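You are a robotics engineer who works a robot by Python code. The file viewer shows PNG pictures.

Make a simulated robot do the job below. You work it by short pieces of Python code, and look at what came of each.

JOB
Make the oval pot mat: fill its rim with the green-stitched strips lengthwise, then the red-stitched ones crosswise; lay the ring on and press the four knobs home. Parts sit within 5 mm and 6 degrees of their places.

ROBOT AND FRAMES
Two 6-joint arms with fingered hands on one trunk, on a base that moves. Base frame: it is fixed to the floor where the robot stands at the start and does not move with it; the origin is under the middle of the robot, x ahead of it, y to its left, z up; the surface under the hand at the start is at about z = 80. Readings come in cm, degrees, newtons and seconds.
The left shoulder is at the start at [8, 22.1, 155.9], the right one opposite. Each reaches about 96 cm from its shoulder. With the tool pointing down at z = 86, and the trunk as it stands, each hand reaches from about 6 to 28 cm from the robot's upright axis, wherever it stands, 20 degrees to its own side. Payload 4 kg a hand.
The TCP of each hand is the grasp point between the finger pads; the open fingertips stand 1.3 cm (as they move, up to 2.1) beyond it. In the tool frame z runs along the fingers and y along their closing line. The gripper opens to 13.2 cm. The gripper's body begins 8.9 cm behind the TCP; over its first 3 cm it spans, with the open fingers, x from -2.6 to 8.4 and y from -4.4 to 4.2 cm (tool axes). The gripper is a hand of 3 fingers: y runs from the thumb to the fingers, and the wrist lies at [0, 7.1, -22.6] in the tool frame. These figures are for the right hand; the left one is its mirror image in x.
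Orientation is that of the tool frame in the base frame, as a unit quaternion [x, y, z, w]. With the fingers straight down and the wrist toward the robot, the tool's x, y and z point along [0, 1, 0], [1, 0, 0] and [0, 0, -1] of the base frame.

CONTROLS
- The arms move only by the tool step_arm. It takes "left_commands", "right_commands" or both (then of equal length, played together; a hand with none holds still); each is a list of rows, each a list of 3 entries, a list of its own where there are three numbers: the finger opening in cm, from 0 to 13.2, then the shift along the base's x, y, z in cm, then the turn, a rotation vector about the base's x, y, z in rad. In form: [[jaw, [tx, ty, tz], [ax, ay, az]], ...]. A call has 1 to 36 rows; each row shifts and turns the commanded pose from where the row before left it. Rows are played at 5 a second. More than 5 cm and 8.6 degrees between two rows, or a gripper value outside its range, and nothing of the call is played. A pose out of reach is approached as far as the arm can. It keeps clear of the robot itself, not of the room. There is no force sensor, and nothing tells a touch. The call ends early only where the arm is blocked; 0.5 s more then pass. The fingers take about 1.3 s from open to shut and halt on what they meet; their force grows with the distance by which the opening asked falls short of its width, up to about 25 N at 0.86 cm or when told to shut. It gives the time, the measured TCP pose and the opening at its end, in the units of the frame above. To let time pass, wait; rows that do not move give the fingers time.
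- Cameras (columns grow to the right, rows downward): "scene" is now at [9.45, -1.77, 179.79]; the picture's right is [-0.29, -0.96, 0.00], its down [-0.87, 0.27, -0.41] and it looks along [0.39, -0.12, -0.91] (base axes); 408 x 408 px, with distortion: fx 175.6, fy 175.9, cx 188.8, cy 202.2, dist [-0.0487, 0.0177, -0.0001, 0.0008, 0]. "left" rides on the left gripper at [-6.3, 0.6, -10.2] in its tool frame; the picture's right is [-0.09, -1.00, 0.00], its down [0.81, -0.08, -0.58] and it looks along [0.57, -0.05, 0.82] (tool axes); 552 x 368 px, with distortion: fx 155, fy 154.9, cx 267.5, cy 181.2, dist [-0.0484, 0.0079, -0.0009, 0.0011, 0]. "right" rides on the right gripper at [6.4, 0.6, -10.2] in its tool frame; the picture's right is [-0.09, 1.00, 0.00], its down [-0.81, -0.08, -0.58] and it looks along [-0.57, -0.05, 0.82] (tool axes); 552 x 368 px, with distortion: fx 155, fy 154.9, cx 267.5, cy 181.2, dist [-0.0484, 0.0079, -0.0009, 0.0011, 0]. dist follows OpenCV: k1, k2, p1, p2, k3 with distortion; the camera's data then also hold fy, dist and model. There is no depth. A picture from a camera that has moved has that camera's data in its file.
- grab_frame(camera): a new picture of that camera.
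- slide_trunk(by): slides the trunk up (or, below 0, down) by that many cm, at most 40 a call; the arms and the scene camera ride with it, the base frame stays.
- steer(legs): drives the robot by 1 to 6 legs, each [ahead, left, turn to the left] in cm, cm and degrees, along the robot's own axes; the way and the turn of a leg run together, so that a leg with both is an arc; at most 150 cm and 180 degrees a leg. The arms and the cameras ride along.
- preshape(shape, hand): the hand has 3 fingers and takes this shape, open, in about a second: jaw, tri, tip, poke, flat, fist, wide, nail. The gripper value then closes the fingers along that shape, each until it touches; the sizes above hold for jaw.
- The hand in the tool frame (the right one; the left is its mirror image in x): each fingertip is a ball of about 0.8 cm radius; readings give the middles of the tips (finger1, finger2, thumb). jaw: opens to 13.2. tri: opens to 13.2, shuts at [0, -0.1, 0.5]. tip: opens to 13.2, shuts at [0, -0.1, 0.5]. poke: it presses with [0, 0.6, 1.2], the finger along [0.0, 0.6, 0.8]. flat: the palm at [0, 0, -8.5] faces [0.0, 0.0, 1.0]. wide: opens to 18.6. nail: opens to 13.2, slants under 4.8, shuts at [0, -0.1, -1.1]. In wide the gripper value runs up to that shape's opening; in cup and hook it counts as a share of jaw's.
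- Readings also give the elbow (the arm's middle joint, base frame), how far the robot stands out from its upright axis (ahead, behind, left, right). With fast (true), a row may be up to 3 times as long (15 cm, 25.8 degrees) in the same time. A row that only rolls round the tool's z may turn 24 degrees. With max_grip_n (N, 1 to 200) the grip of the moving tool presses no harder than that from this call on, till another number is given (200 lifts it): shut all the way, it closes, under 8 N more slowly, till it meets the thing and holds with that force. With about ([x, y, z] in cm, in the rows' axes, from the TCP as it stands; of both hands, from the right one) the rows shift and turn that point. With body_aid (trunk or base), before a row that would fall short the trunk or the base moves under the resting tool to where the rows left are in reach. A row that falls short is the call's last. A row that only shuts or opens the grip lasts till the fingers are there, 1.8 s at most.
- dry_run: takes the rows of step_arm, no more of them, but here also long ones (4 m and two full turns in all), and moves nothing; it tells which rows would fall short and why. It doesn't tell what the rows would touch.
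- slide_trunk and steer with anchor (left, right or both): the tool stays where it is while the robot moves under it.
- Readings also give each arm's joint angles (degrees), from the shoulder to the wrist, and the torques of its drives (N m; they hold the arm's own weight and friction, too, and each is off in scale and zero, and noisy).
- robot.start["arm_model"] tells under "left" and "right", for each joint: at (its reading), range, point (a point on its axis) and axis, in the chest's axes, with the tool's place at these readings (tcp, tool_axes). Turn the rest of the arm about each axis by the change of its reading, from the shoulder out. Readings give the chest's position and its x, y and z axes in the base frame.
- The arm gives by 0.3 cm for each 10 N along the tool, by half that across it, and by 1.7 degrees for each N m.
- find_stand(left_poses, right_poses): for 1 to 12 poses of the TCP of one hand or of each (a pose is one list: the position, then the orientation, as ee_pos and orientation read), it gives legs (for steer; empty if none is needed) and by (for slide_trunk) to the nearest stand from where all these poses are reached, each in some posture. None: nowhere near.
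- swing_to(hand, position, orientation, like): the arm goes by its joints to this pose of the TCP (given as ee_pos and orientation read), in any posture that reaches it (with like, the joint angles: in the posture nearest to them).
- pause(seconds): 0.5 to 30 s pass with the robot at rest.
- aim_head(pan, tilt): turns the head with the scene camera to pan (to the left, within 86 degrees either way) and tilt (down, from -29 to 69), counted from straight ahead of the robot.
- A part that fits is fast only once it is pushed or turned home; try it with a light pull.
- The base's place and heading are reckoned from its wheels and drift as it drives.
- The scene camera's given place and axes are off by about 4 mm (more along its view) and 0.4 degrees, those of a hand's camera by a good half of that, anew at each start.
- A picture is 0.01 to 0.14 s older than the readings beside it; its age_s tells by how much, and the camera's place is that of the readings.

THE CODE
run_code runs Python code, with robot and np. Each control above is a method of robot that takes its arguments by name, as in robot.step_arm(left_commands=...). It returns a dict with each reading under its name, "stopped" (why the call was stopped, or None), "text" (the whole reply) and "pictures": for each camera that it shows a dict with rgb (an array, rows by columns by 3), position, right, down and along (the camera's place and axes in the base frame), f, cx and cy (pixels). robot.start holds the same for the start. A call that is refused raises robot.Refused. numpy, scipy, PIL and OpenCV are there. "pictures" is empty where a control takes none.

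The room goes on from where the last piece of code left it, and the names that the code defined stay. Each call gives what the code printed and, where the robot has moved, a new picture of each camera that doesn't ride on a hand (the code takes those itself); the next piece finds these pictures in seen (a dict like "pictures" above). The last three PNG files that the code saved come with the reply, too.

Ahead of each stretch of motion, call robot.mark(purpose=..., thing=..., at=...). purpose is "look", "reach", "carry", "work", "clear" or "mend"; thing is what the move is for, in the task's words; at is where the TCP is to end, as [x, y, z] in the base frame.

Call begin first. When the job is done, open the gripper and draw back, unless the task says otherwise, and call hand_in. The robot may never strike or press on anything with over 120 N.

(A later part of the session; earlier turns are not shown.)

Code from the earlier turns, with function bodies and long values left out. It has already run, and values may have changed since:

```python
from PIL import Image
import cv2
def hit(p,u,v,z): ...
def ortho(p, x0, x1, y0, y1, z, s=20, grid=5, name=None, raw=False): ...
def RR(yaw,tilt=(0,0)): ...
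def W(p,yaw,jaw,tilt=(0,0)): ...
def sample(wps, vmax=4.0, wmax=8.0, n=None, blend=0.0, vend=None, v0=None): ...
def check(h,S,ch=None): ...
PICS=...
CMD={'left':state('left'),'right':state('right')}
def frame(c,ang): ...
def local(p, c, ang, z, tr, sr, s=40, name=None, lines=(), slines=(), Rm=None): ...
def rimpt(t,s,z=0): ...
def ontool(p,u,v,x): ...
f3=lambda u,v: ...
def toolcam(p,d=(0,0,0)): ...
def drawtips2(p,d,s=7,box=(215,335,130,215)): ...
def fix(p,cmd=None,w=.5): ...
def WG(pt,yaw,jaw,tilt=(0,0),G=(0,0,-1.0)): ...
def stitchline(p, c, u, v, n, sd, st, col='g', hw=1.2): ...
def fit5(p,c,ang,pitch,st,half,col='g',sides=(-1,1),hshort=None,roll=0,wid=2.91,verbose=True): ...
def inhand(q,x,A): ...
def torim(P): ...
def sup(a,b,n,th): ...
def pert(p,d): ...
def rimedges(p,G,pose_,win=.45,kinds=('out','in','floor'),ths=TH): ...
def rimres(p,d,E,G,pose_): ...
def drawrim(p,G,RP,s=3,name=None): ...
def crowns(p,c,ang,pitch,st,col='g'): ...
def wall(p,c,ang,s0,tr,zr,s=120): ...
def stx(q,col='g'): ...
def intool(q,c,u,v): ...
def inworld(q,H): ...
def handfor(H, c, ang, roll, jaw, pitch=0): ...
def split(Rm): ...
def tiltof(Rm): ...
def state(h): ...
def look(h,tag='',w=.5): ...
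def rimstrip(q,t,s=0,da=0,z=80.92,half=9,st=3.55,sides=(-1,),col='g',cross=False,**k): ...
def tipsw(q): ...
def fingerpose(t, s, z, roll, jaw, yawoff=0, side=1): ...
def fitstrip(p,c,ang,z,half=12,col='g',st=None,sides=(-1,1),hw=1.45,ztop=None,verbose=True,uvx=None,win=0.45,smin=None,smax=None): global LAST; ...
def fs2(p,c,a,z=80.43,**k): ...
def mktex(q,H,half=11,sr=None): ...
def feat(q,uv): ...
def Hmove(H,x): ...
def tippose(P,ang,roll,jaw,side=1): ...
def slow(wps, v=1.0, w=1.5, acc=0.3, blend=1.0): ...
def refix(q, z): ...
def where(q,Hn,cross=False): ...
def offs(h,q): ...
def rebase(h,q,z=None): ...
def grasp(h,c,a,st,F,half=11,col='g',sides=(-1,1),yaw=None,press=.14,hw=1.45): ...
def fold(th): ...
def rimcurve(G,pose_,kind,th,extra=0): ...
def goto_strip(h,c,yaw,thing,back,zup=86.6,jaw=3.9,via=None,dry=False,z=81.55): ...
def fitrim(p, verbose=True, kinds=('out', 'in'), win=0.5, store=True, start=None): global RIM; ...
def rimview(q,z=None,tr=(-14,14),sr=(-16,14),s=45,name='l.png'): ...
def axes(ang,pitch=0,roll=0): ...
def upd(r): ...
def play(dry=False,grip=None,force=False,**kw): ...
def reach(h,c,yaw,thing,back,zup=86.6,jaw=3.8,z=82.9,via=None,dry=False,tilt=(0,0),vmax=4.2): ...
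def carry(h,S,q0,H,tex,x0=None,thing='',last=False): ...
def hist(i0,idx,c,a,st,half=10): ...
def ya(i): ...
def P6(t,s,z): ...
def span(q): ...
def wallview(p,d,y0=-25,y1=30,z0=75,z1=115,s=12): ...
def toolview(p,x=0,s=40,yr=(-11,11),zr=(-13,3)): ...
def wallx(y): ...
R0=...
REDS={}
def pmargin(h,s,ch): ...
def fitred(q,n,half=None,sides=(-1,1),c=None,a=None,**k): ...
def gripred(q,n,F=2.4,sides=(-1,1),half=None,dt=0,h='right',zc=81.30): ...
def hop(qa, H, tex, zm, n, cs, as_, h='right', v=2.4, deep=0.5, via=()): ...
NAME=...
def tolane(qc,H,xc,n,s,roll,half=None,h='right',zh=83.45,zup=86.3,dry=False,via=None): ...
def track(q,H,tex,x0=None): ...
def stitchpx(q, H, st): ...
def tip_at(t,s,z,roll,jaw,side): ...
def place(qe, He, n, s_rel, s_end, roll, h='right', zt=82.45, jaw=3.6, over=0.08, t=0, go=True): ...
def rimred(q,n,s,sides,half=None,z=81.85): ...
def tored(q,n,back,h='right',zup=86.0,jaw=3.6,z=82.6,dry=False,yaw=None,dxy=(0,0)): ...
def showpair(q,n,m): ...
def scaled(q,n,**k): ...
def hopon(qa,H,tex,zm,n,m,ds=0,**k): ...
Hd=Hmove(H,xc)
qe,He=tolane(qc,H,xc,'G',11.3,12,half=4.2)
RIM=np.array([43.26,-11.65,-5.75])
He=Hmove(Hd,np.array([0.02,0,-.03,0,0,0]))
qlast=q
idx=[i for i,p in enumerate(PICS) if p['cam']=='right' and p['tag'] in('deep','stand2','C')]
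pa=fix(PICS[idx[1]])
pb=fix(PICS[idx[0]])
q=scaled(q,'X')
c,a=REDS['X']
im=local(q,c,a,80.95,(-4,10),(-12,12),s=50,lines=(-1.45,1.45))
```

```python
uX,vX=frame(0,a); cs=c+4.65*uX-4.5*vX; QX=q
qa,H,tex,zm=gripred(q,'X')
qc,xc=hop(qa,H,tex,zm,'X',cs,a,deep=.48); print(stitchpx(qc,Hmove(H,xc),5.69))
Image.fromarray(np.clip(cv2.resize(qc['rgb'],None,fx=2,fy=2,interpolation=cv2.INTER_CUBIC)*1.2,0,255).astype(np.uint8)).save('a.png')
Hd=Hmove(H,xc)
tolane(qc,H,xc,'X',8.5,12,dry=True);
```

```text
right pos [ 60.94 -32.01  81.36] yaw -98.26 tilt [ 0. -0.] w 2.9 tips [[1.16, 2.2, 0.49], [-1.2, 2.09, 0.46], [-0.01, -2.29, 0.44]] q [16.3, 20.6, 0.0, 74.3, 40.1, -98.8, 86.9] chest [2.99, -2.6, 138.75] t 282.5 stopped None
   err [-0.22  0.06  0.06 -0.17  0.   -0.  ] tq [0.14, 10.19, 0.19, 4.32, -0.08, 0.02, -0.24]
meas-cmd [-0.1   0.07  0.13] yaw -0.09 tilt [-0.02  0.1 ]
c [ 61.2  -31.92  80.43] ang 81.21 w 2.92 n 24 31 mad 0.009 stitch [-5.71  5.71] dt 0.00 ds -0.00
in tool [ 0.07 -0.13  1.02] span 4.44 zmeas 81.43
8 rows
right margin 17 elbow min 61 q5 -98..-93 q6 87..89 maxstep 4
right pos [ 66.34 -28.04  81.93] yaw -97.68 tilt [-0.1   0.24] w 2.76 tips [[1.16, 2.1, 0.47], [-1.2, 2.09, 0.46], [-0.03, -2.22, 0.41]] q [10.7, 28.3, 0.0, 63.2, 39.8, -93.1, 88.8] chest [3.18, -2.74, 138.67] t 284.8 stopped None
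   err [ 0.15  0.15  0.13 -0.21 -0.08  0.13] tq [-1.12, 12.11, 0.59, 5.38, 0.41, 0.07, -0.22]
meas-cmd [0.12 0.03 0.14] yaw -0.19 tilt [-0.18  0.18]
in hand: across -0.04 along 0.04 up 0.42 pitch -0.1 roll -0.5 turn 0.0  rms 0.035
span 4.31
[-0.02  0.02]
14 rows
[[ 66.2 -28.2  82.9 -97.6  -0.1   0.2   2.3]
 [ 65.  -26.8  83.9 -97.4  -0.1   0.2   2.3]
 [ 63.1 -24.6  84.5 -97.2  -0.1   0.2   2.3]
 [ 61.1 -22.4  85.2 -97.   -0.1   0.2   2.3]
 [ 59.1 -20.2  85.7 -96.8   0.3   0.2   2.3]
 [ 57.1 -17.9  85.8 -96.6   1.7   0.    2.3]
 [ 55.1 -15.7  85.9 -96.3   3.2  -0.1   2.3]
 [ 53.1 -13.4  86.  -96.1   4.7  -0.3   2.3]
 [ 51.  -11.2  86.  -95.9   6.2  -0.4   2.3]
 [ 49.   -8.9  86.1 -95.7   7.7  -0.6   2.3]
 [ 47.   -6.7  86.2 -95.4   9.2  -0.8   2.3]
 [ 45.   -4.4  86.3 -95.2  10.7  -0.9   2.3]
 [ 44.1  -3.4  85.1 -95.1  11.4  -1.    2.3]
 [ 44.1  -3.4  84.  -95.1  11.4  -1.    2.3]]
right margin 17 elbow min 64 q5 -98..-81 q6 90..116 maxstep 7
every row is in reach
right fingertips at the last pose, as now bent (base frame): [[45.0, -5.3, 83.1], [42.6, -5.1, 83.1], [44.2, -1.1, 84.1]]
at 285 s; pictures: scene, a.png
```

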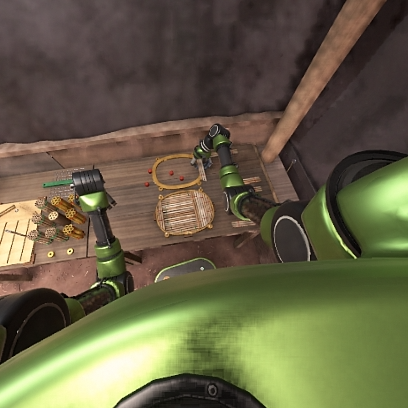

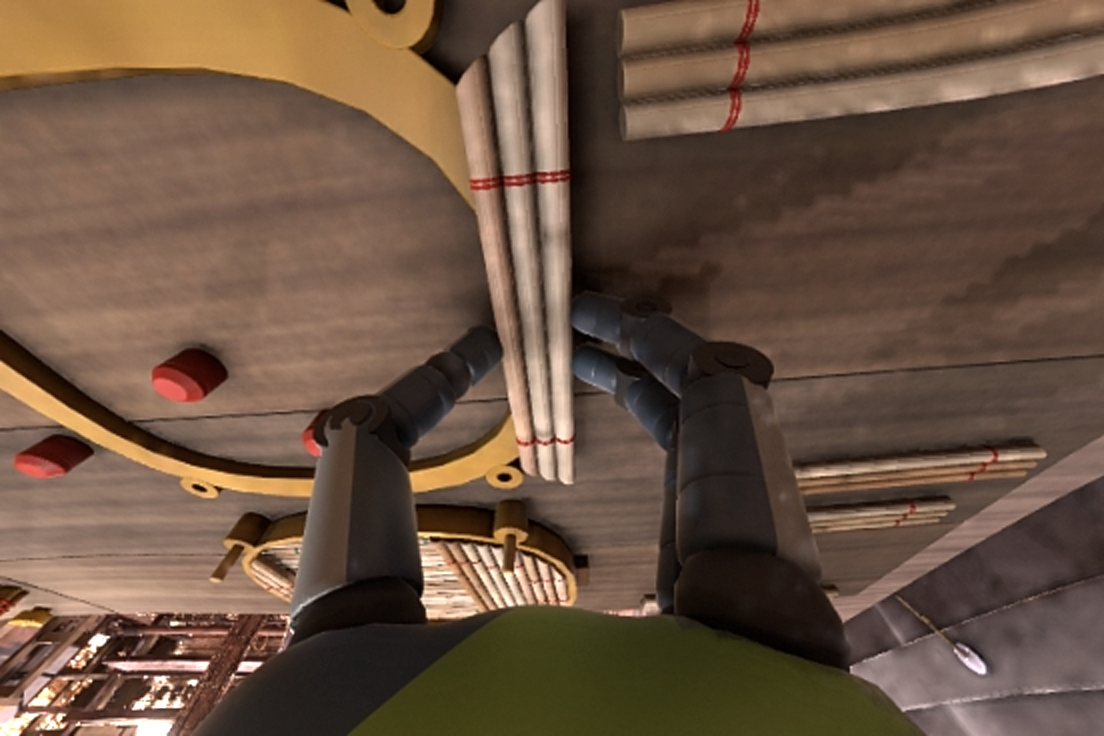

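```python
HALF=dict(A=10.5,B=7.8,C=9.5,D=10.3,E=10.5,F=10.3,G=7.8,Hh=10.5,X=9.5)
def pinclear(h,S,Hd,half):
    S=np.vstack([CMD[h],S]); S=np.array([S[i]+(S[i+1]-S[i])*f for i in range(len(S)-1) for f in (0,.25,.5,.75,1)])
    pins=np.array([rimpt(t,s,z) for t in(-9.98,9.98) for s in(-10.42,10.42) for z in (84.4,83.8,83.2)]); m=9
    for s in S:
        Rm=RR(s[3],s[4:6]); A=Rm@Hd[1]; L=(pins-(s[:3]+Rm@Hd[0]))@A
        d=np.linalg.norm(np.clip(np.abs(L)-[1.5,half,.47],0,None),axis=1).min()-.35
        F_=np.array([s[:3]+Rm@np.array(t) for t in [(1.2,2.2,.5),(-1.2,2.2,.5),(0,-2.2,.4),(1.2,3.5,-1.4),(-1.2,3.5,-1.4),(0,-3.5,-1.5)]])
        m=min(m,d,np.linalg.norm(F_[:,None]-pins[None],axis=2).min()-1.35)
    return m
def tolane(qc,H,xc,n,s,roll,half=None,h='right',zh=83.45,zup=86.5,dry=False,f=.3,lift=1.6):
    rebase(h,qc); Hd=Hmove(H,xc); tx=mktex(qc,Hd,min(R0[n][3],8) if half is None else half)
    a0=CMD[h].copy(); w3=handfor(Hd,rimpt(0,s,zh),RIM[2]+90,roll,2.3); w2=w3.copy(); w2[2]=zup
    w0=a0.copy(); w0[2]+=lift; w1=a0+(w2-a0)*f; w1[2]=zup-.1; w1[4:6]=a0[4:6]
    S=slow([a0,w0,w1,w2,w3],v=3.2,w=7.2,acc=.35,blend=1.4); m=pinclear(h,S,Hd,HALF[n]); print(len(S),'rows, pin clearance %.2f'%m)
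    if dry: print(S.round(1)); return play(dry=True,**{h:S})
    assert m>.25
    robot.mark(purpose='carry',thing=NAME[n],at=[float(x) for x in w3[:3]]); assert check(h,S); play(**{h:S})
    qe=look(h,'hover'); xe=track(qe,Hd,tx); print('span',span(qe),'stitches against the deep hold',stitchpx(qe,Hd,R0[n][2])); qe=fitrim(qe,store=False); where(qe,Hd,cross=True); print([(torim(t),round(t[2],2)) for t in tipsw(qe)])
    return qe,Hd
HALF['X']=9.2
qe,He=tolane(qc,H,xc,'X',8.4,12,f=.1,lift=2.2)
rimview(qe,z=82.2,sr=(-8,17),s=42);
```

```text
14 rows, pin clearance 0.55
right margin 15 elbow min 64 q5 -100..-81 q6 90..116 maxstep 8
right pos [44.14 -3.23 84.15] yaw -95.07 tilt [11.33 -1.08] w 2.76 tips [[1.16, 2.1, 0.47], [-1.2, 2.09, 0.46], [-0.03, -2.22, 0.41]] q [-17.2, -6.6, 0.0, 109.4, 47.1, -81.1, 114.0] chest [2.88, -2.64, 138.77] t 288.1 stopped None
   err [ 0.08  0.27  0.13  0.05 -0.07 -0.09] tq [-0.65, 4.88, 0.79, 5.27, 0.65, 0.41, -0.29]
meas-cmd [0.12 0.18 0.18] yaw 0.11 tilt [-0.08 -0.07]
in hand: across 0.02 along -0.01 up -0.03 pitch -0.0 roll 0.4 turn -0.0  rms 0.040
span 4.31 stitches against the deep hold [-0.03 -0.03]
rim [ 43.31 -11.77  -5.82] moved [ 0.05 -0.12 -0.07] cam dz, lean [ 0.09 -0.01  0.01] n 57 sd [0.09 0.07 0.9  0.05] mad 0.20
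held part: t,s [0.05 8.49] z 83.63 turn 0.10 roll 11.9 pitch -0.1
[(array([1.21, 6.33]), np.float64(83.33)), (array([-1.15,  6.31]), np.float64(83.34)), (array([-0.03, 10.54]), np.float64(84.24))]
at 288 s; pictures: scene, l.png
```

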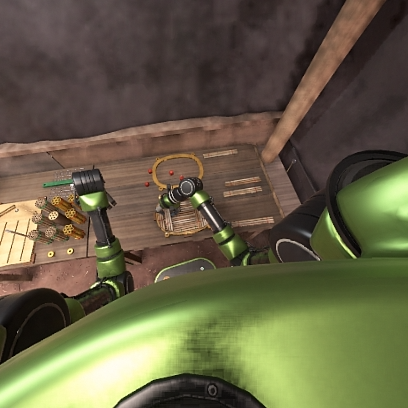

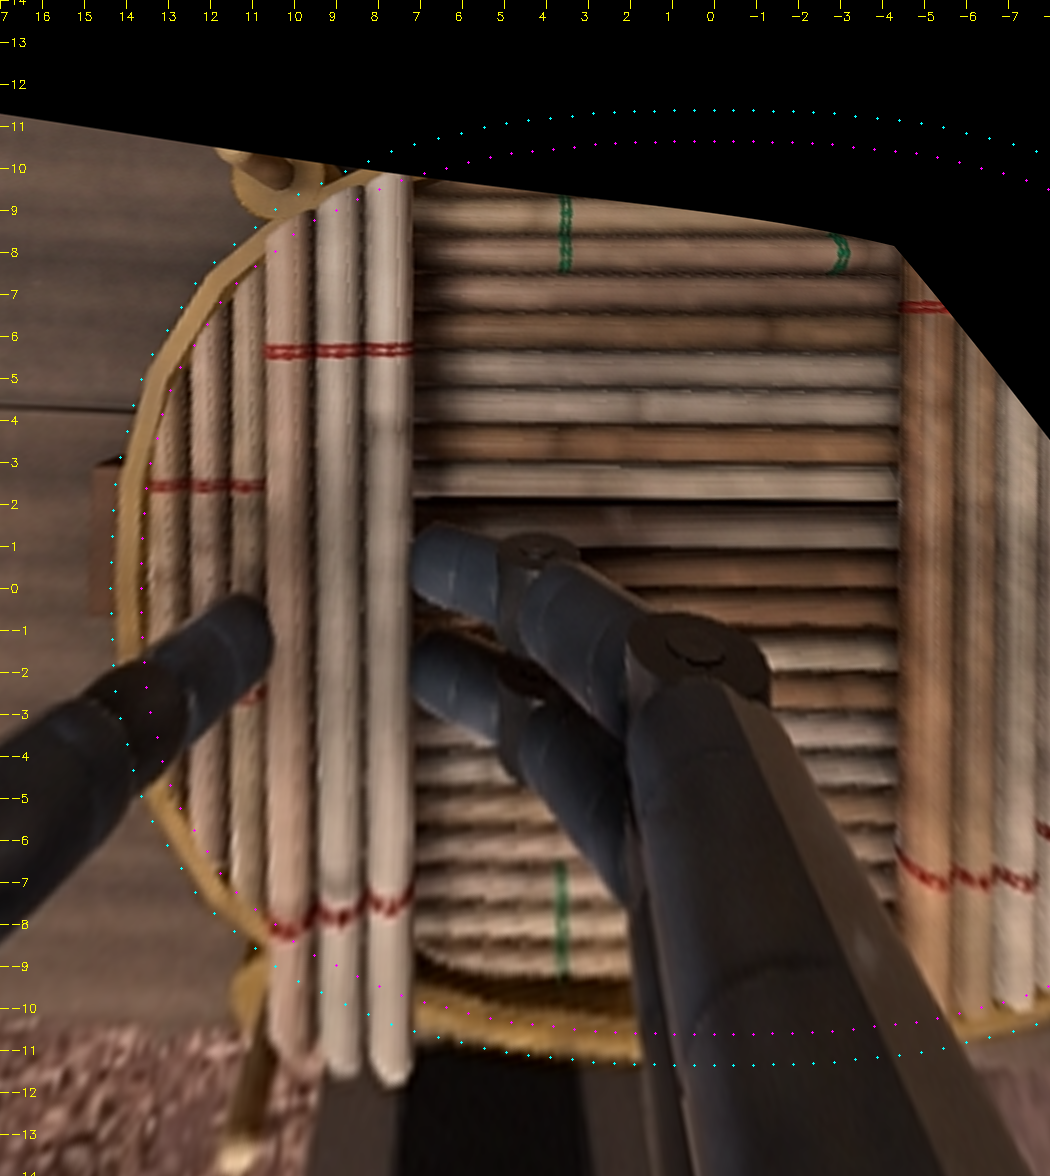

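```python
RIM=np.array([43.29,-11.75,-5.75])
q=place(qe,He,'X',8.45,9.17,12,zt=82.42,over=.08)
rimred(q,'X',9.15,(-1,))
rimview(q,z=82.2,sr=(-8,17),s=42); qlast=q
p=fix(PICS[[i for i,p in enumerate(PICS) if p['tag']=='B'][0]]); print(REDS['A']); 
E=np.array([hit(p,u_/2.2,v_/2.2,80.05) for u_,v_ in [(188,2),(270,190),(380,430),(470,600)]]); print(E.round(2),[round(wallx(y)-.7,2) for y in E[:,1]])
Image.fromarray(np.clip(ortho(p,62,84,-56,-26,80.45,36,2,None)*1.4,0,255).astype(np.uint8)).save('a.png')
```

```text
right margin 34 elbow min 107 q5 -81..-79 q6 113..114 maxstep 1
right pos [44.09 -2.41 83.23] yaw -95.53 tilt [11.66 -1.25] w 3.74 tips [[1.26, 2.58, 0.53], [-1.18, 2.61, 0.46], [-0.03, -2.71, 0.36]] q [-18.8, -6.5, 0.0, 107.6, 46.9, -78.3, 114.1] chest [2.85, -2.65, 138.77] t 290.6 stopped None
   err [-0.14 -0.02 -0.12  0.22 -0.28 -0.05] tq [-1.46, 4.88, 0.23, 4.93, 0.58, 0.36, -0.15]
meas-cmd [-0.06 -0.03 -0.07] yaw 0.24 tilt [-0.25 -0.04]
rim [ 43.38 -11.77  -5.8 ] moved [ 0.09 -0.02 -0.05] cam dz, lean [-0.   -0.02 -0.01] n 53 sd [0.09 0.07 0.85 0.06] mad 0.16
[(array([1.25, 6.98]), np.float64(82.27)), (array([-1.19,  6.92]), np.float64(82.32)), (array([-0.07, 12.12]), np.float64(83.51))]
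c [44.23 -2.46 81.85] ang 83.73 w 2.90 n 27 0 mad 0.008 stitch [-5.73  5.73] dt -0.00 ds -0.00
   in the rim as seen here: t -0.10 s 9.35 turn -0.47
(array([ 72.85818864, -42.61286461,  80.43      ]), np.float64(-5.9372206353352786))
[[ 75.54 -58.09  80.05]
 [ 76.26 -53.86  80.05]
 [ 77.71 -43.48  80.05]
 [ 79.81 -25.27  80.05]] [np.float64(77.59), np.float64(78.07), np.float64(79.23), np.float64(81.27)]
at 291 s; pictures: scene, l.png, a.png
```

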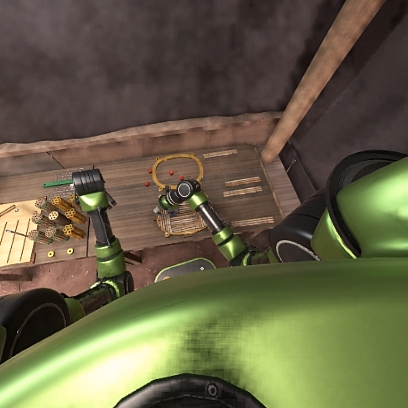

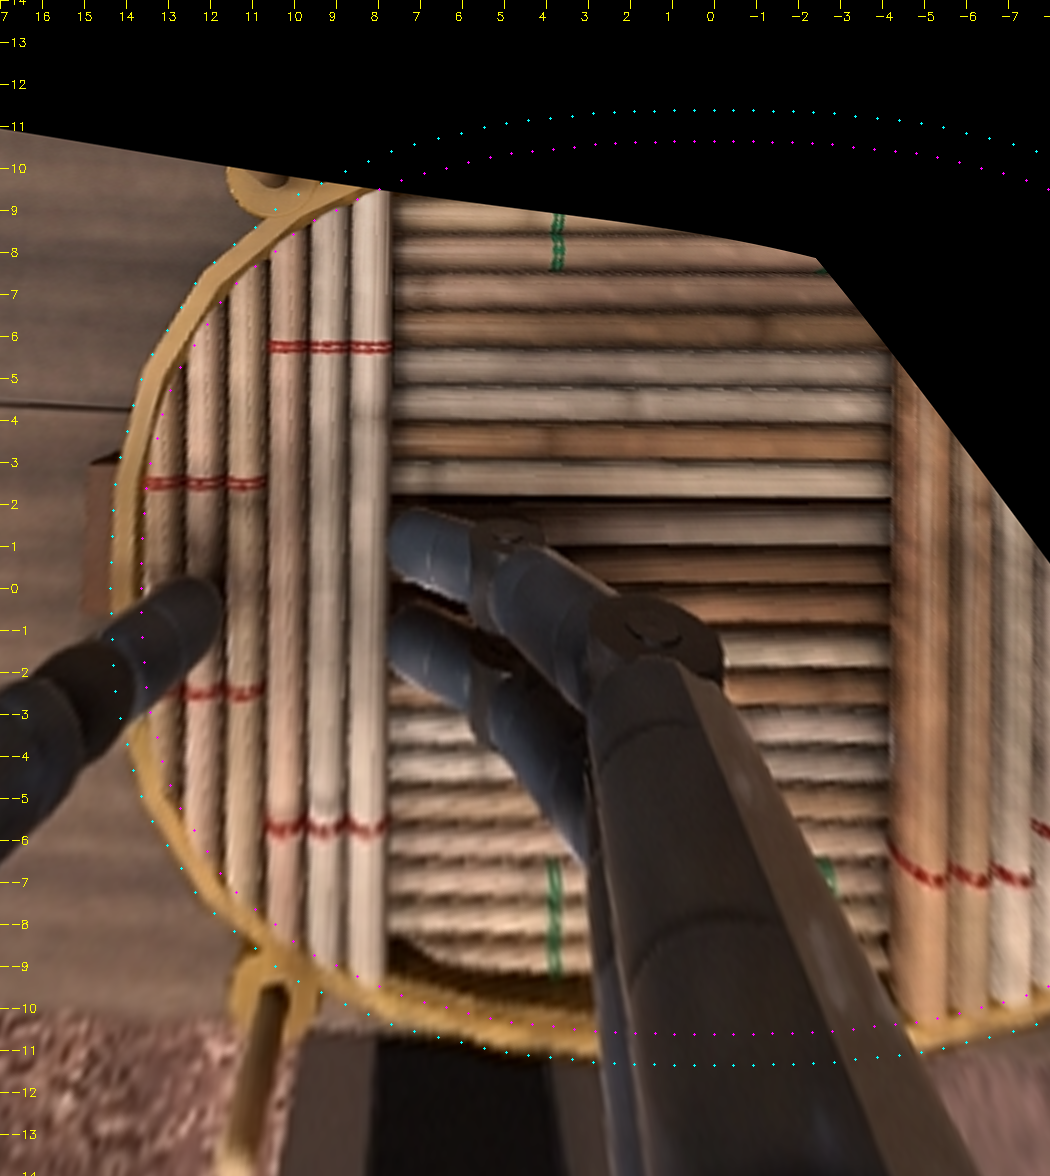

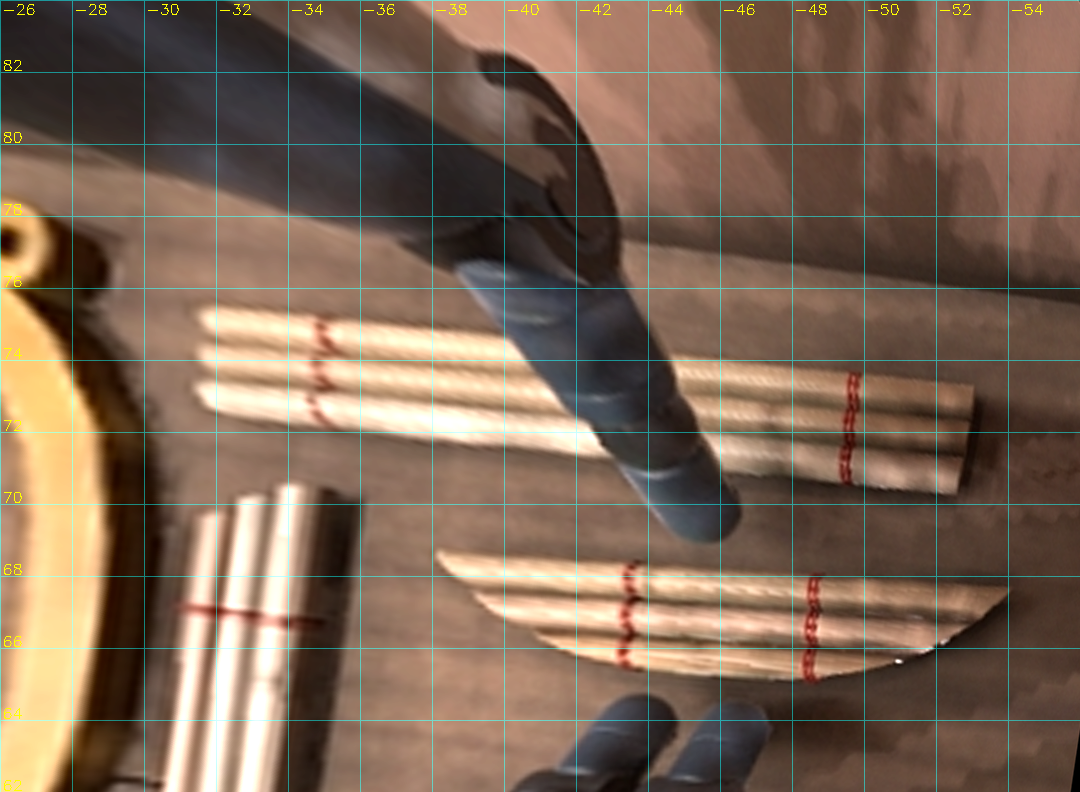

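```python
REDS['A']=(np.array([72.9,-42.55,80.43]),-5.95); uA,vA=frame(0,-5.95)
tored(qlast,'A',-.4,jaw=11,zup=86.3,z=82.7,dxy=-3.7*uA[:2],dry=True);
```

```text
[[  44.2   -2.8   84.3  -95.6   11.8   -1.2    3.6]
 [  45.1   -4.3   84.7  -99.    11.3   -1.2    3.6]
 [  47.2   -7.5   85.5 -106.4   10.4   -1.1    3.6]
 [  49.2  -10.7   86.2 -113.8    9.3   -1.    11. ]
 [  51.3  -13.9   86.3 -121.2    7.9   -0.8   11. ]
 [  53.3  -17.1   86.2 -128.5    6.3   -0.7   11. ]
 [  55.3  -20.3   86.2 -135.9    4.8   -0.5   11. ]
 [  57.4  -23.5   86.1 -143.2    3.3   -0.3   11. ]
 [  59.4  -26.7   86.1 -150.5    1.7   -0.2   11. ]
 [  61.4  -29.9   86.  -157.9    0.3   -0.    11. ]
 [  63.5  -33.2   85.6 -165.4    0.     0.    11. ]
 [  65.6  -36.5   85.1 -172.9    0.     0.    11. ]
 [  67.7  -39.7   84.6 -180.4    0.     0.    11. ]
 [  69.2  -42.1   83.9 -185.8    0.     0.    11. ]
 [  69.2  -42.2   82.7 -186.     0.     0.    11. ]]
right margin 6 elbow min 67 q5 -82..-55 q6 115..166 maxstep 7
every row is in reach
right fingertips at the last pose, as now bent (base frame): [[66.5, -43.0, 82.0], [66.7, -40.6, 82.0], [71.9, -42.4, 82.2]]
at 291 s; pictures: scene
```

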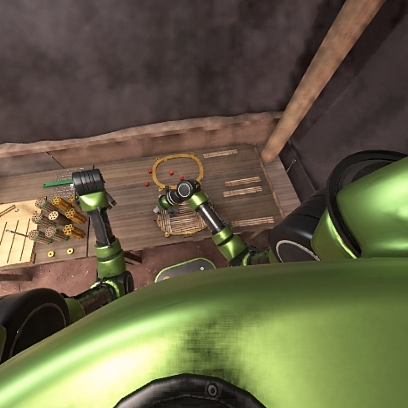

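```python
def tored(q,n,back,h='right',zup=86.0,jaw=3.6,z=82.6,dry=False,yaw=None,dxy=(0,0),k0=3):
    rebase(h,q); c,a=REDS[n]; yaw=a-180 if yaw is None else yaw; u_,v_=frame(0,RIM[2])
    a0=CMD[h].copy(); a1=a0.copy(); a1[:3]+=back*v_+[0,0,1.0]
    g=W([c[0]+dxy[0],c[1]+dxy[1],z],yaw,jaw); hv=g.copy(); hv[2]=84.3
    up=a1+(hv-a1)*.2; up[2]=zup; mid=a1+(hv-a1)*.7; mid[2]=zup-.3; mid[4:6]=0
    S=np.vstack([a1,sample([a1,up,mid,hv,g],vmax=4.2,wmax=8,blend=2)]); S[:,6]=a0[6]
    if abs(jaw-a0[6])>.3: S[k0:,6]=np.minimum(jaw,a0[6]+1.9*np.arange(1,len(S)-k0+1))
    if dry: print(S.round(1)); return play(dry=True,**{h:S})
    robot.mark(purpose='reach',thing=NAME[n],at=[float(x) for x in g[:3]]); assert check(h,S); play(**{h:S})
    return look(h,n)
q=tored(qlast,'A',-.4,jaw=11,zup=86.8,z=82.7,dxy=-3.7*uA[:2],k0=8)
q=refix(q,q['meas'][2]-.04); q=scaled(q,'A'); print(tipsw(q).round(2))
Image.fromarray(np.clip(cv2.resize(q['rgb'],None,fx=2,fy=2,interpolation=cv2.INTER_CUBIC)*1.2,0,255).astype(np.uint8)).save('a.png')
showpair(q,'A',None)
```

```text
right margin 6 elbow min 67 q5 -82..-55 q6 115..166 maxstep 7
right pos [ 69.02 -42.26  82.49] yaw -186.00 tilt [-0.19 -0.48] w 10.85 tips [[1.23, 6.19, 0.43], [-1.16, 6.35, 0.49], [0.0, -6.44, 0.41]] q [18.1, 24.8, 0.0, 69.6, 9.5, -54.8, 165.2] chest [3.03, -2.72, 138.72] t 294.3 stopped None
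   err [-0.2  -0.09 -0.21 -0.05 -0.19 -0.48] tq [-1.95, 12.75, 0.16, 5.17, 0.06, 0.51, -0.27]
meas-cmd [-0.09 -0.07 -0.14] yaw 0.03 tilt [-0.09 -0.4 ]
c [ 72.85 -42.5   80.43] ang -6.09 w 2.96 n 35 35 mad 0.012 stitch [-7.21  7.21] dt 0.00 ds 0.00
height 82.5 read 82.56
c [ 72.83 -42.52  80.43] ang -6.09 w 2.96 n 35 35 mad 0.012 stitch [-7.19  7.19] dt -0.00 ds -0.00
in tool [-0.07 -3.66  2.09]
[[ 62.89 -42.79  82.02]
 [ 62.98 -40.4   81.96]
 [ 75.58 -42.87  82.13]]
at 294 s; pictures: scene, a.png, l.png
```

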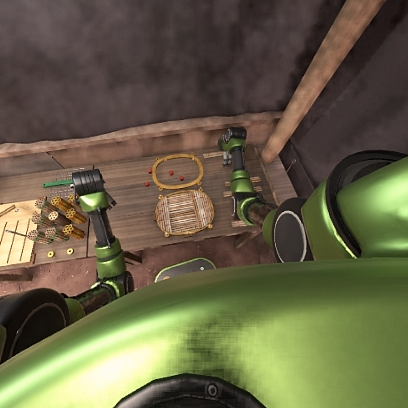

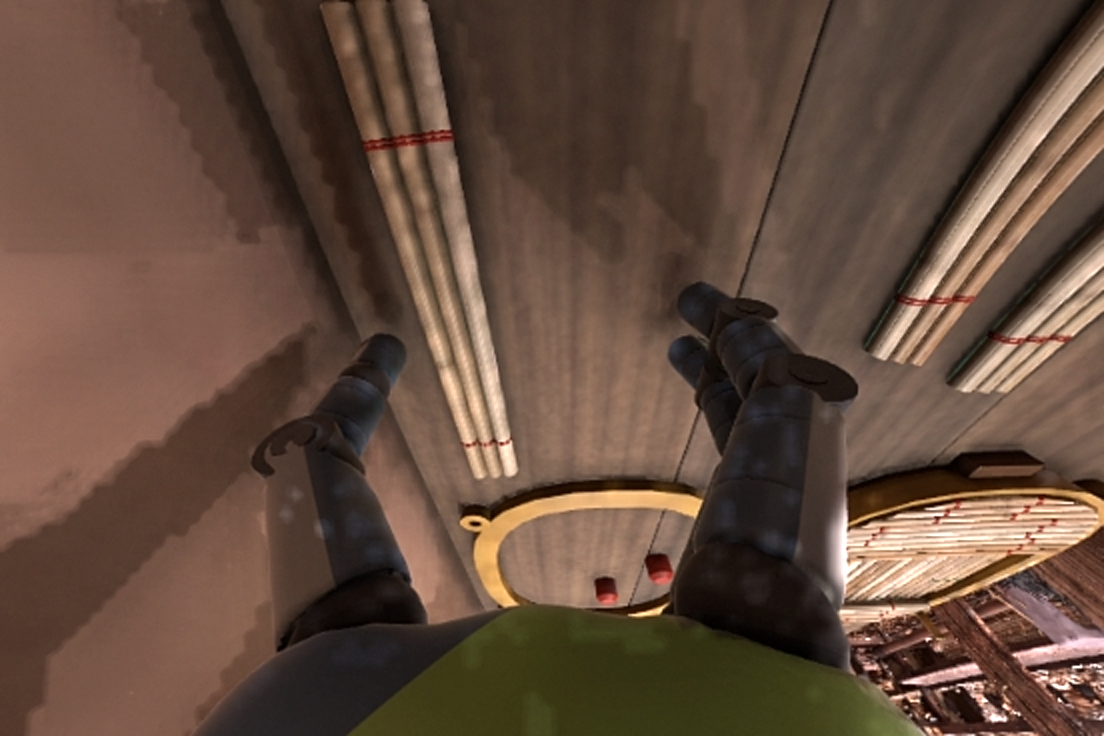

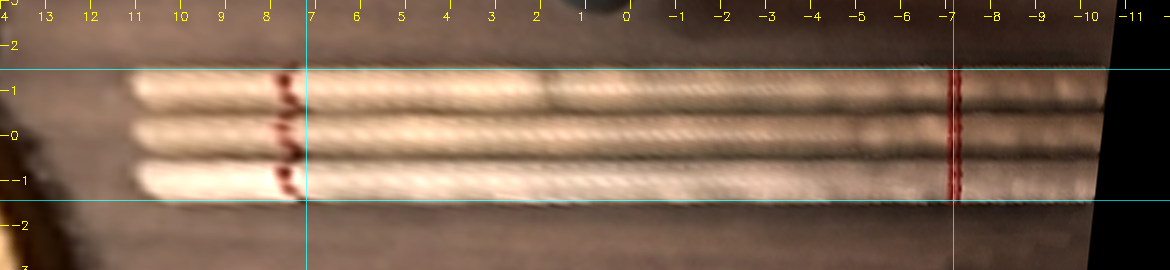

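```python
rebase('right',q); c,a=REDS['A']; uA,vA=frame(0,a)
a0=CMD['right'].copy(); s2=a0.copy(); s2[:3]+=.07*vA; s2[2]=81.62; s2[4:6]=0
S=sample([a0,s2],vmax=.9); n=4; cl=np.array([s2]*n); cl[:,6]=np.linspace(11,3.6,n+1)[1:]
S=np.vstack([S,cl]); assert check('right',S)
robot.mark(purpose='reach',thing=NAME['A'],at=[float(x) for x in S[-1,:3]])
play(right=S,grip=2.4)
q=look('right','A2'); q=refix(q,q['meas'][2]-.04); REDS['A']=(CMD['right'][:3]+.3*uA,a); fitred(q,'A'); q=scaled(q,'A'); showpair(q,'A',None)
def sil(p,n,z=80.45):
    # middle and heading from both silhouettes, for slanted views
    c,a=REDS[n]; hw=1.0+.47/np.cos(np.arctan2(abs((c-p['position'])@frame(0,a)[0]),p['position'][2]-z))
    return fs2(p,c,a,half=8,st=R0[n][2],ztop=80.85,col='r',sides=(-1,1),hw=hw)
for i in (127,132):
    p=fix(PICS[i]); p=refix(p,p['meas'][2]-.04); print(i,end=' '); sil(p,'D')
```

```text
right margin 7 elbow min 66 q5 -54..-53 q6 165..165 maxstep 1
right pos [ 69.25 -42.    81.68] yaw -185.91 tilt [-0.09 -0.08] w 3.51 tips [[1.21, 2.63, 0.51], [-1.22, 2.67, 0.48], [-0.04, -2.67, 0.35]] q [17.9, 25.4, 0.0, 67.3, 9.5, -53.6, 165.0] chest [3.05, -2.73, 138.72] t 299.1 stopped None
   err [ 0.07  0.13  0.06  0.02 -0.09 -0.08] tq [-0.88, 12.62, 0.75, 5.23, 0.11, 0.39, -0.22]
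meas-cmd [ 0.1   0.15 -0.01] yaw 0.06 tilt [-0.03  0.03]
c [ 69.55 -42.17  80.43] ang -5.30 w 2.92 n 35 33 mad 0.021 stitch [-7.19  7.19] dt -0.00 ds -0.00
c [ 69.55 -42.17  80.43] ang -5.30 w 2.92 n 35 33 mad 0.021 stitch [-7.19  7.19] dt -0.00 ds -0.00
height 81.57 read 81.61
c [ 69.55 -42.17  80.43] ang -5.30 w 2.92 n 35 33 mad 0.021 stitch [-7.19  7.19] dt -0.00 ds 0.00
in tool [ 0.08 -0.33  1.14]
127 c [ 51.28 -47.07  80.43] ang -6.83 w 3.07 n 25 23 mad 0.010 stitch [-6.75  6.74] dt 0.00 ds -0.00
132 c [ 51.25 -46.93  80.43] ang -6.79 w 3.08 n 22 24 mad 0.005 stitch [nan nan] dt 0.00 ds 0.00
at 299 s; pictures: scene, l.png
```

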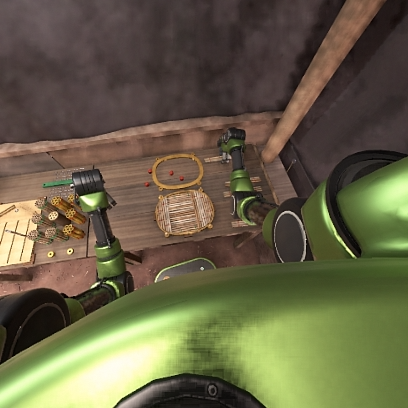

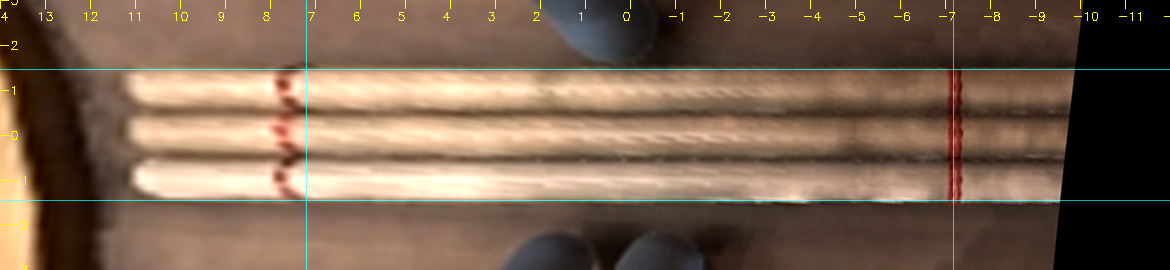

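```python
REDS['D']=(np.array([51.30,-47.05,80.43]),-6.8)
qa,H,tex,zm=gripred(q,'A')
qc,xc=hopon(qa,H,tex,zm,'A','D',ds=3,deep=.48,v=3.2); print(stitchpx(qc,Hmove(H,xc),7.19))
Image.fromarray(np.clip(cv2.resize(qc['rgb'],None,fx=2,fy=2,interpolation=cv2.INTER_CUBIC)*1.2,0,255).astype(np.uint8)).save('a.png')
assert .25<xc[2]<.8
RIM=np.array([43.36,-11.74,-5.75])
qe,He=tolane(qc,H,xc,'A',-2.5,-12,f=.22)
rimview(qe,z=82.2,sr=(-14,12),s=42);
```

```text
right pos [ 69.5  -42.08  81.42] yaw -185.59 tilt [-0.08 -0.08] w 2.69 tips [[1.16, 2.1, 0.5], [-1.17, 2.15, 0.48], [0.0, -2.24, 0.37]] q [18.0, 25.8, 0.0, 66.4, 10.0, -53.1, 164.4] chest [3.02, -2.72, 138.72] t 300.9 stopped None
   err [-0.02  0.09  0.12 -0.29 -0.08 -0.08] tq [-0.79, 11.21, 0.7, 4.65, 0.14, 0.05, -0.26]
meas-cmd [0.03 0.06 0.18] yaw -0.25 tilt [ 0.03 -0.05]
c [ 69.59 -42.15  80.43] ang -5.26 w 2.91 n 31 32 mad 0.020 stitch [-7.19  7.19] dt -0.00 ds 0.00
in tool [ 0.01 -0.05  1.02] span 4.36 zmeas 81.48
11 rows
right margin 7 elbow min 64 q5 -65..-52 q6 157..165 maxstep 6
right pos [ 51.6  -44.16  82.06] yaw -187.29 tilt [0.17 0.15] w 2.85 tips [[1.16, 2.1, 0.5], [-1.17, 2.15, 0.48], [0.01, -2.18, 0.39]] q [28.9, 0.6, 0.0, 101.2, 15.2, -64.7, 156.6] chest [2.91, -2.76, 138.65] t 303.7 stopped None
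   err [-0.04 -0.1   0.21 -0.2   0.14  0.21] tq [-1.71, 6.93, 0.67, 4.87, 0.07, 0.3, -0.11]
meas-cmd [ 0.07 -0.07  0.15] yaw -0.21 tilt [0.16 0.15]
in hand: across -0.04 along -0.00 up 0.52 pitch 0.1 roll 0.1 turn 0.5  rms 0.040
span 4.3
[-0.01 -0.01]
16 rows, pin clearance 0.94
right margin 14 elbow min 102 q5 -98..-66 q6 116..158 maxstep 5
right pos [ 42.95 -14.    84.16] yaw -96.34 tilt [-11.68   0.88] w 2.75 tips [[1.16, 2.1, 0.5], [-1.31, 2.14, 0.55], [-0.03, -2.09, 0.41]] q [-14.6, -7.4, 0.0, 114.8, 26.4, -95.4, 116.0] chest [2.98, -2.65, 138.77] t 307.5 stopped None
   err [-0.16  0.13  0.21  0.15  0.09 -0.27] tq [-0.43, 4.55, 0.04, 4.95, 0.3, 0.14, -0.29]
meas-cmd [-0.12  0.05  0.2 ] yaw 0.22 tilt [ 0.13 -0.25]
in hand: across 0.11 along -0.01 up -0.02 pitch 0.9 roll -1.4 turn 0.3  rms 0.075
span 4.21 stitches against the deep hold [-0.    0.08]
rim [ 43.4  -11.68  -5.35] moved [0.04 0.06 0.4 ] cam dz, lean [ 0.17  0.01 -0.01] n 74 sd [0.06 0.06 0.53 0.02] mad 0.20
held part: t,s [-0.06 -2.47] z 83.72 turn 0.24 roll -11.8 pitch -0.2
[(array([ 1.07, -4.55]), np.float64(84.16)), (array([-1.4 , -4.58]), np.float64(84.1)), (array([-0.08, -0.42]), np.float64(83.39))]
at 308 s; pictures: scene, a.png, l.png
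```

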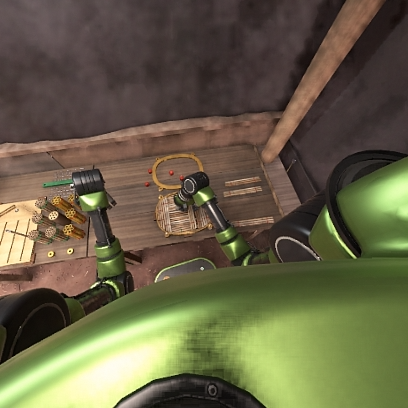

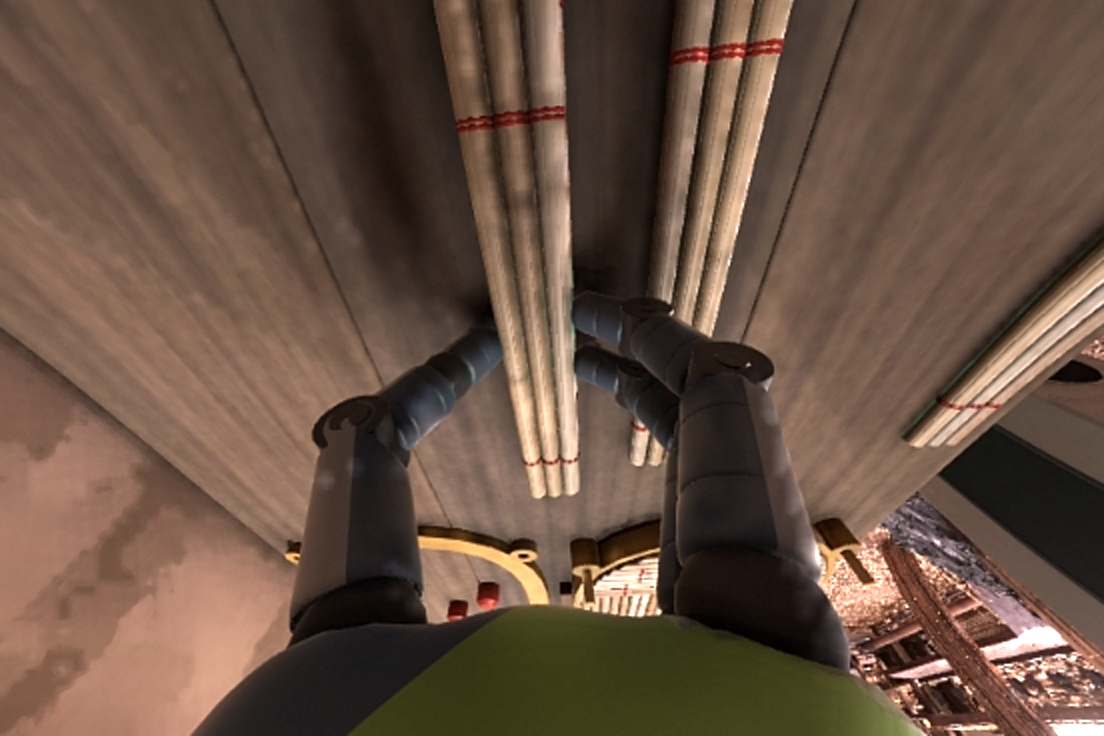

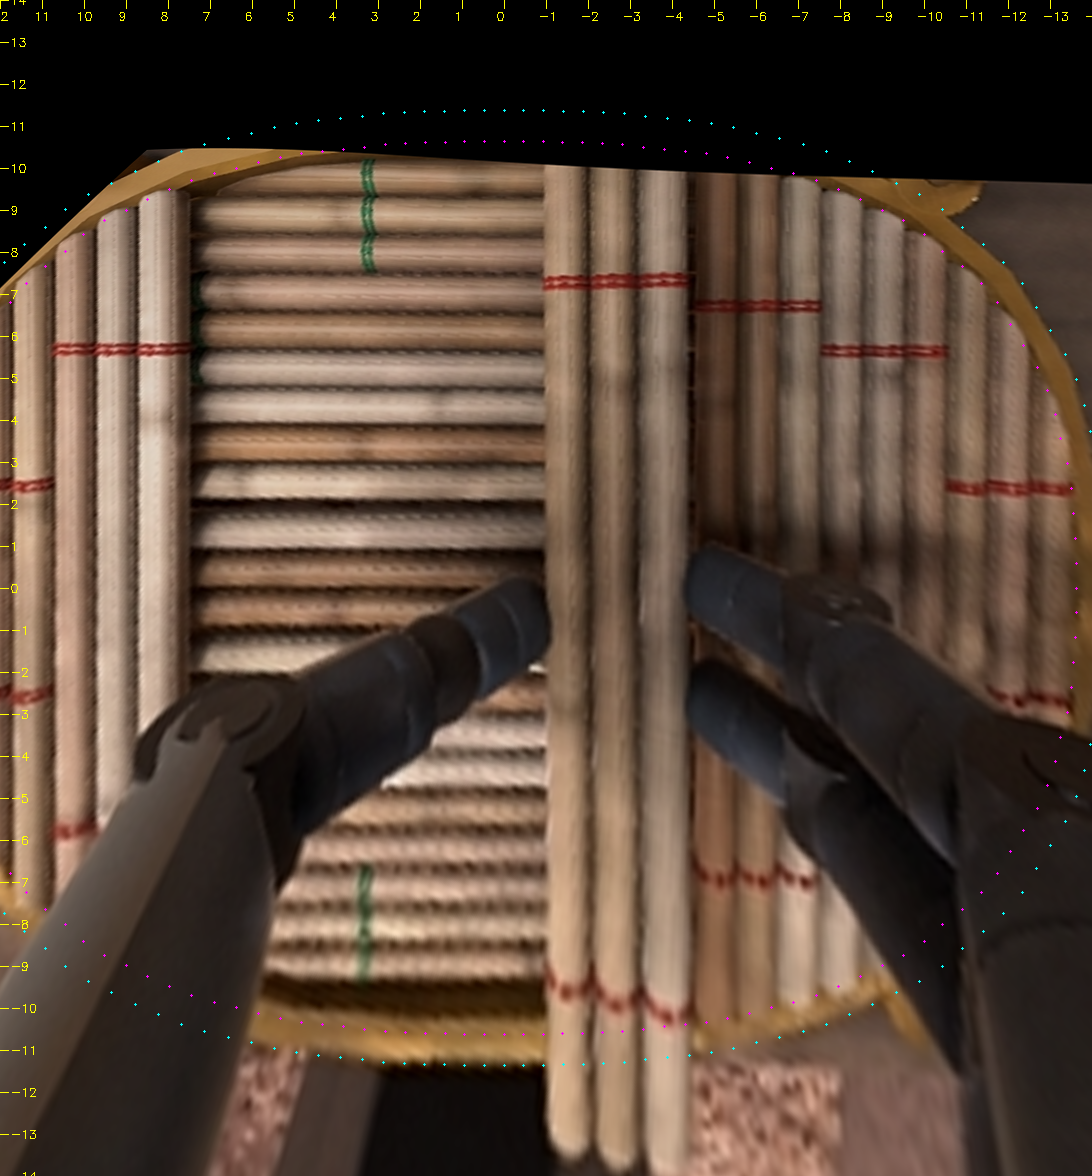

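```python
RIM=np.array([43.36,-11.70,-5.7]); He=Hmove(He,np.array([.06,0,0,.4,0,.2]))
q=place(qe,He,'A',-2.45,-3.17,-12,zt=82.45,over=.17)
rimred(q,'A',-3.1,(1,))
rimview(q,z=82.2,sr=(-14,12),s=42); qlast=q
```

```text
right margin 19 elbow min 113 q5 -96..-94 q6 114..116 maxstep 1
right pos [ 42.87 -15.11  83.28] yaw -95.99 tilt [-11.44   0.94] w 3.62 tips [[1.21, 2.41, 0.52], [-1.21, 2.52, 0.4], [0.04, -2.6, 0.42]] q [-12.7, -7.9, 0.0, 113.9, 26.9, -95.3, 113.6] chest [2.95, -2.6, 138.77] t 310.1 stopped None
   err [-0.14  0.09 -0.12 -0.29  0.5  -0.25] tq [-1.06, 3.78, 0.12, 3.36, -0.34, -0.19, -0.15]
meas-cmd [-0.08 -0.03 -0.12] yaw -0.25 tilt [ 0.4  -0.21]
rim [ 43.31 -11.73  -5.02] moved [-0.05 -0.03  0.68] cam dz, lean [ 0.09  0.02 -0.02] n 72 sd [0.07 0.07 0.69 0.03] mad 0.21
[(array([ 1.16, -6.  ]), np.float64(83.41)), (array([-1.26, -6.08]), np.float64(83.54)), (array([ 0.02, -1.07]), np.float64(82.5))]
c [ 42.91 -14.91  81.85] ang 84.08 w 2.90 n 0 28 mad 0.009 stitch [-7.28  7.28] dt 0.00 ds -0.00
   in the rim as seen here: t -0.12 s -3.20 turn -0.90
at 310 s; pictures: scene, l.png
```

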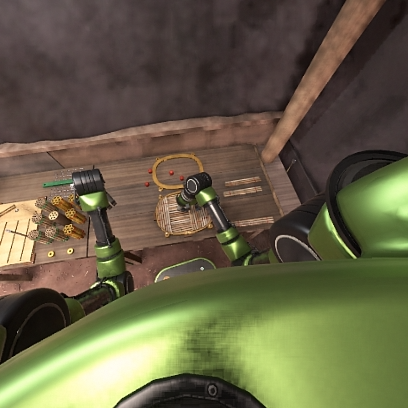

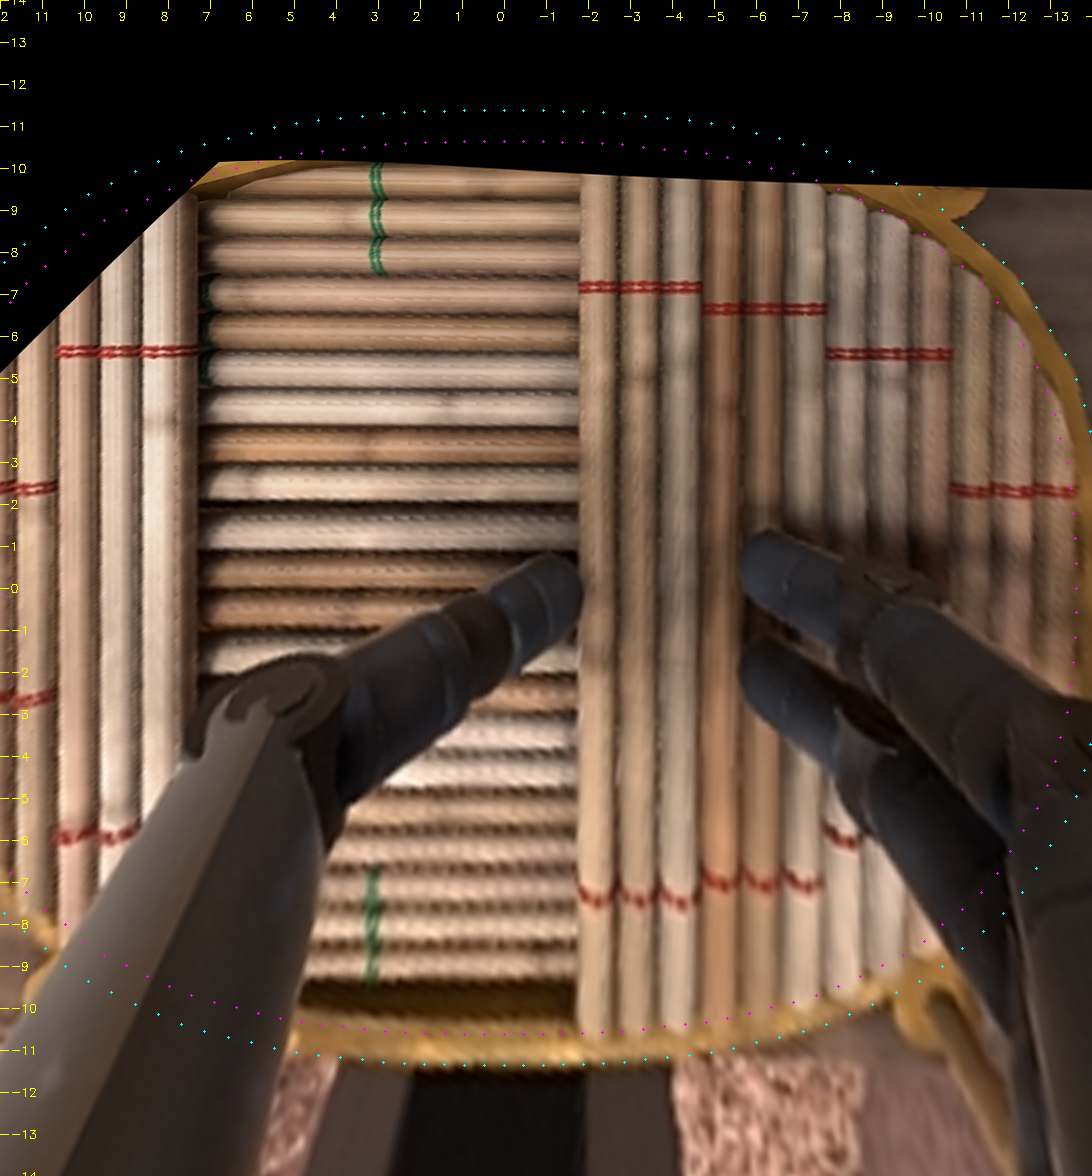

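```python
q=refix(qlast,qlast['meas'][2])
REDS['D']=(np.array([51.26,-47.05,80.43]),-6.8)
q=tored(q,'D',.4,jaw=3.6,zup=86.3)
q=refix(q,q['meas'][2]-.04); q=scaled(q,'D'); REDS['E']=sil(q,'E'); showpair(q,'D','E'); QD=q
```

```text
right margin 18 elbow min 99 q5 -97..-66 q6 115..153 maxstep 5
right pos [ 51.15 -47.11  82.48] yaw -186.65 tilt [0.02 0.32] w 3.66 tips [[1.18, 2.48, 0.46], [-1.16, 2.62, 0.49], [0.08, -2.69, 0.33]] q [32.9, 2.5, 0.0, 100.0, 17.8, -66.6, 152.1] chest [2.92, -2.65, 138.75] t 313.7 stopped None
   err [-0.11 -0.06 -0.12  0.15  0.02  0.32] tq [-0.31, 7.93, 0.81, 4.95, 0.28, 0.33, -0.2]
meas-cmd [-0.01 -0.03 -0.13] yaw 0.12 tilt [0.09 0.33]
c [ 51.24 -47.03  80.43] ang -6.66 w 2.90 n 35 35 mad 0.015 stitch [-6.74  6.74] dt 0.00 ds -0.00
height 82.42 read 82.47
c [ 51.24 -47.03  80.43] ang -6.66 w 2.90 n 35 35 mad 0.014 stitch [-6.74  6.74] dt -0.00 ds -0.00
in tool [-0.03  0.01  2.  ]
c [ 45.54 -44.43  80.43] ang -6.58 w 3.02 n 22 19 mad 0.025 stitch [-7.21  7.21] dt 0.13 ds 0.00
at 314 s; pictures: scene, l.png
```

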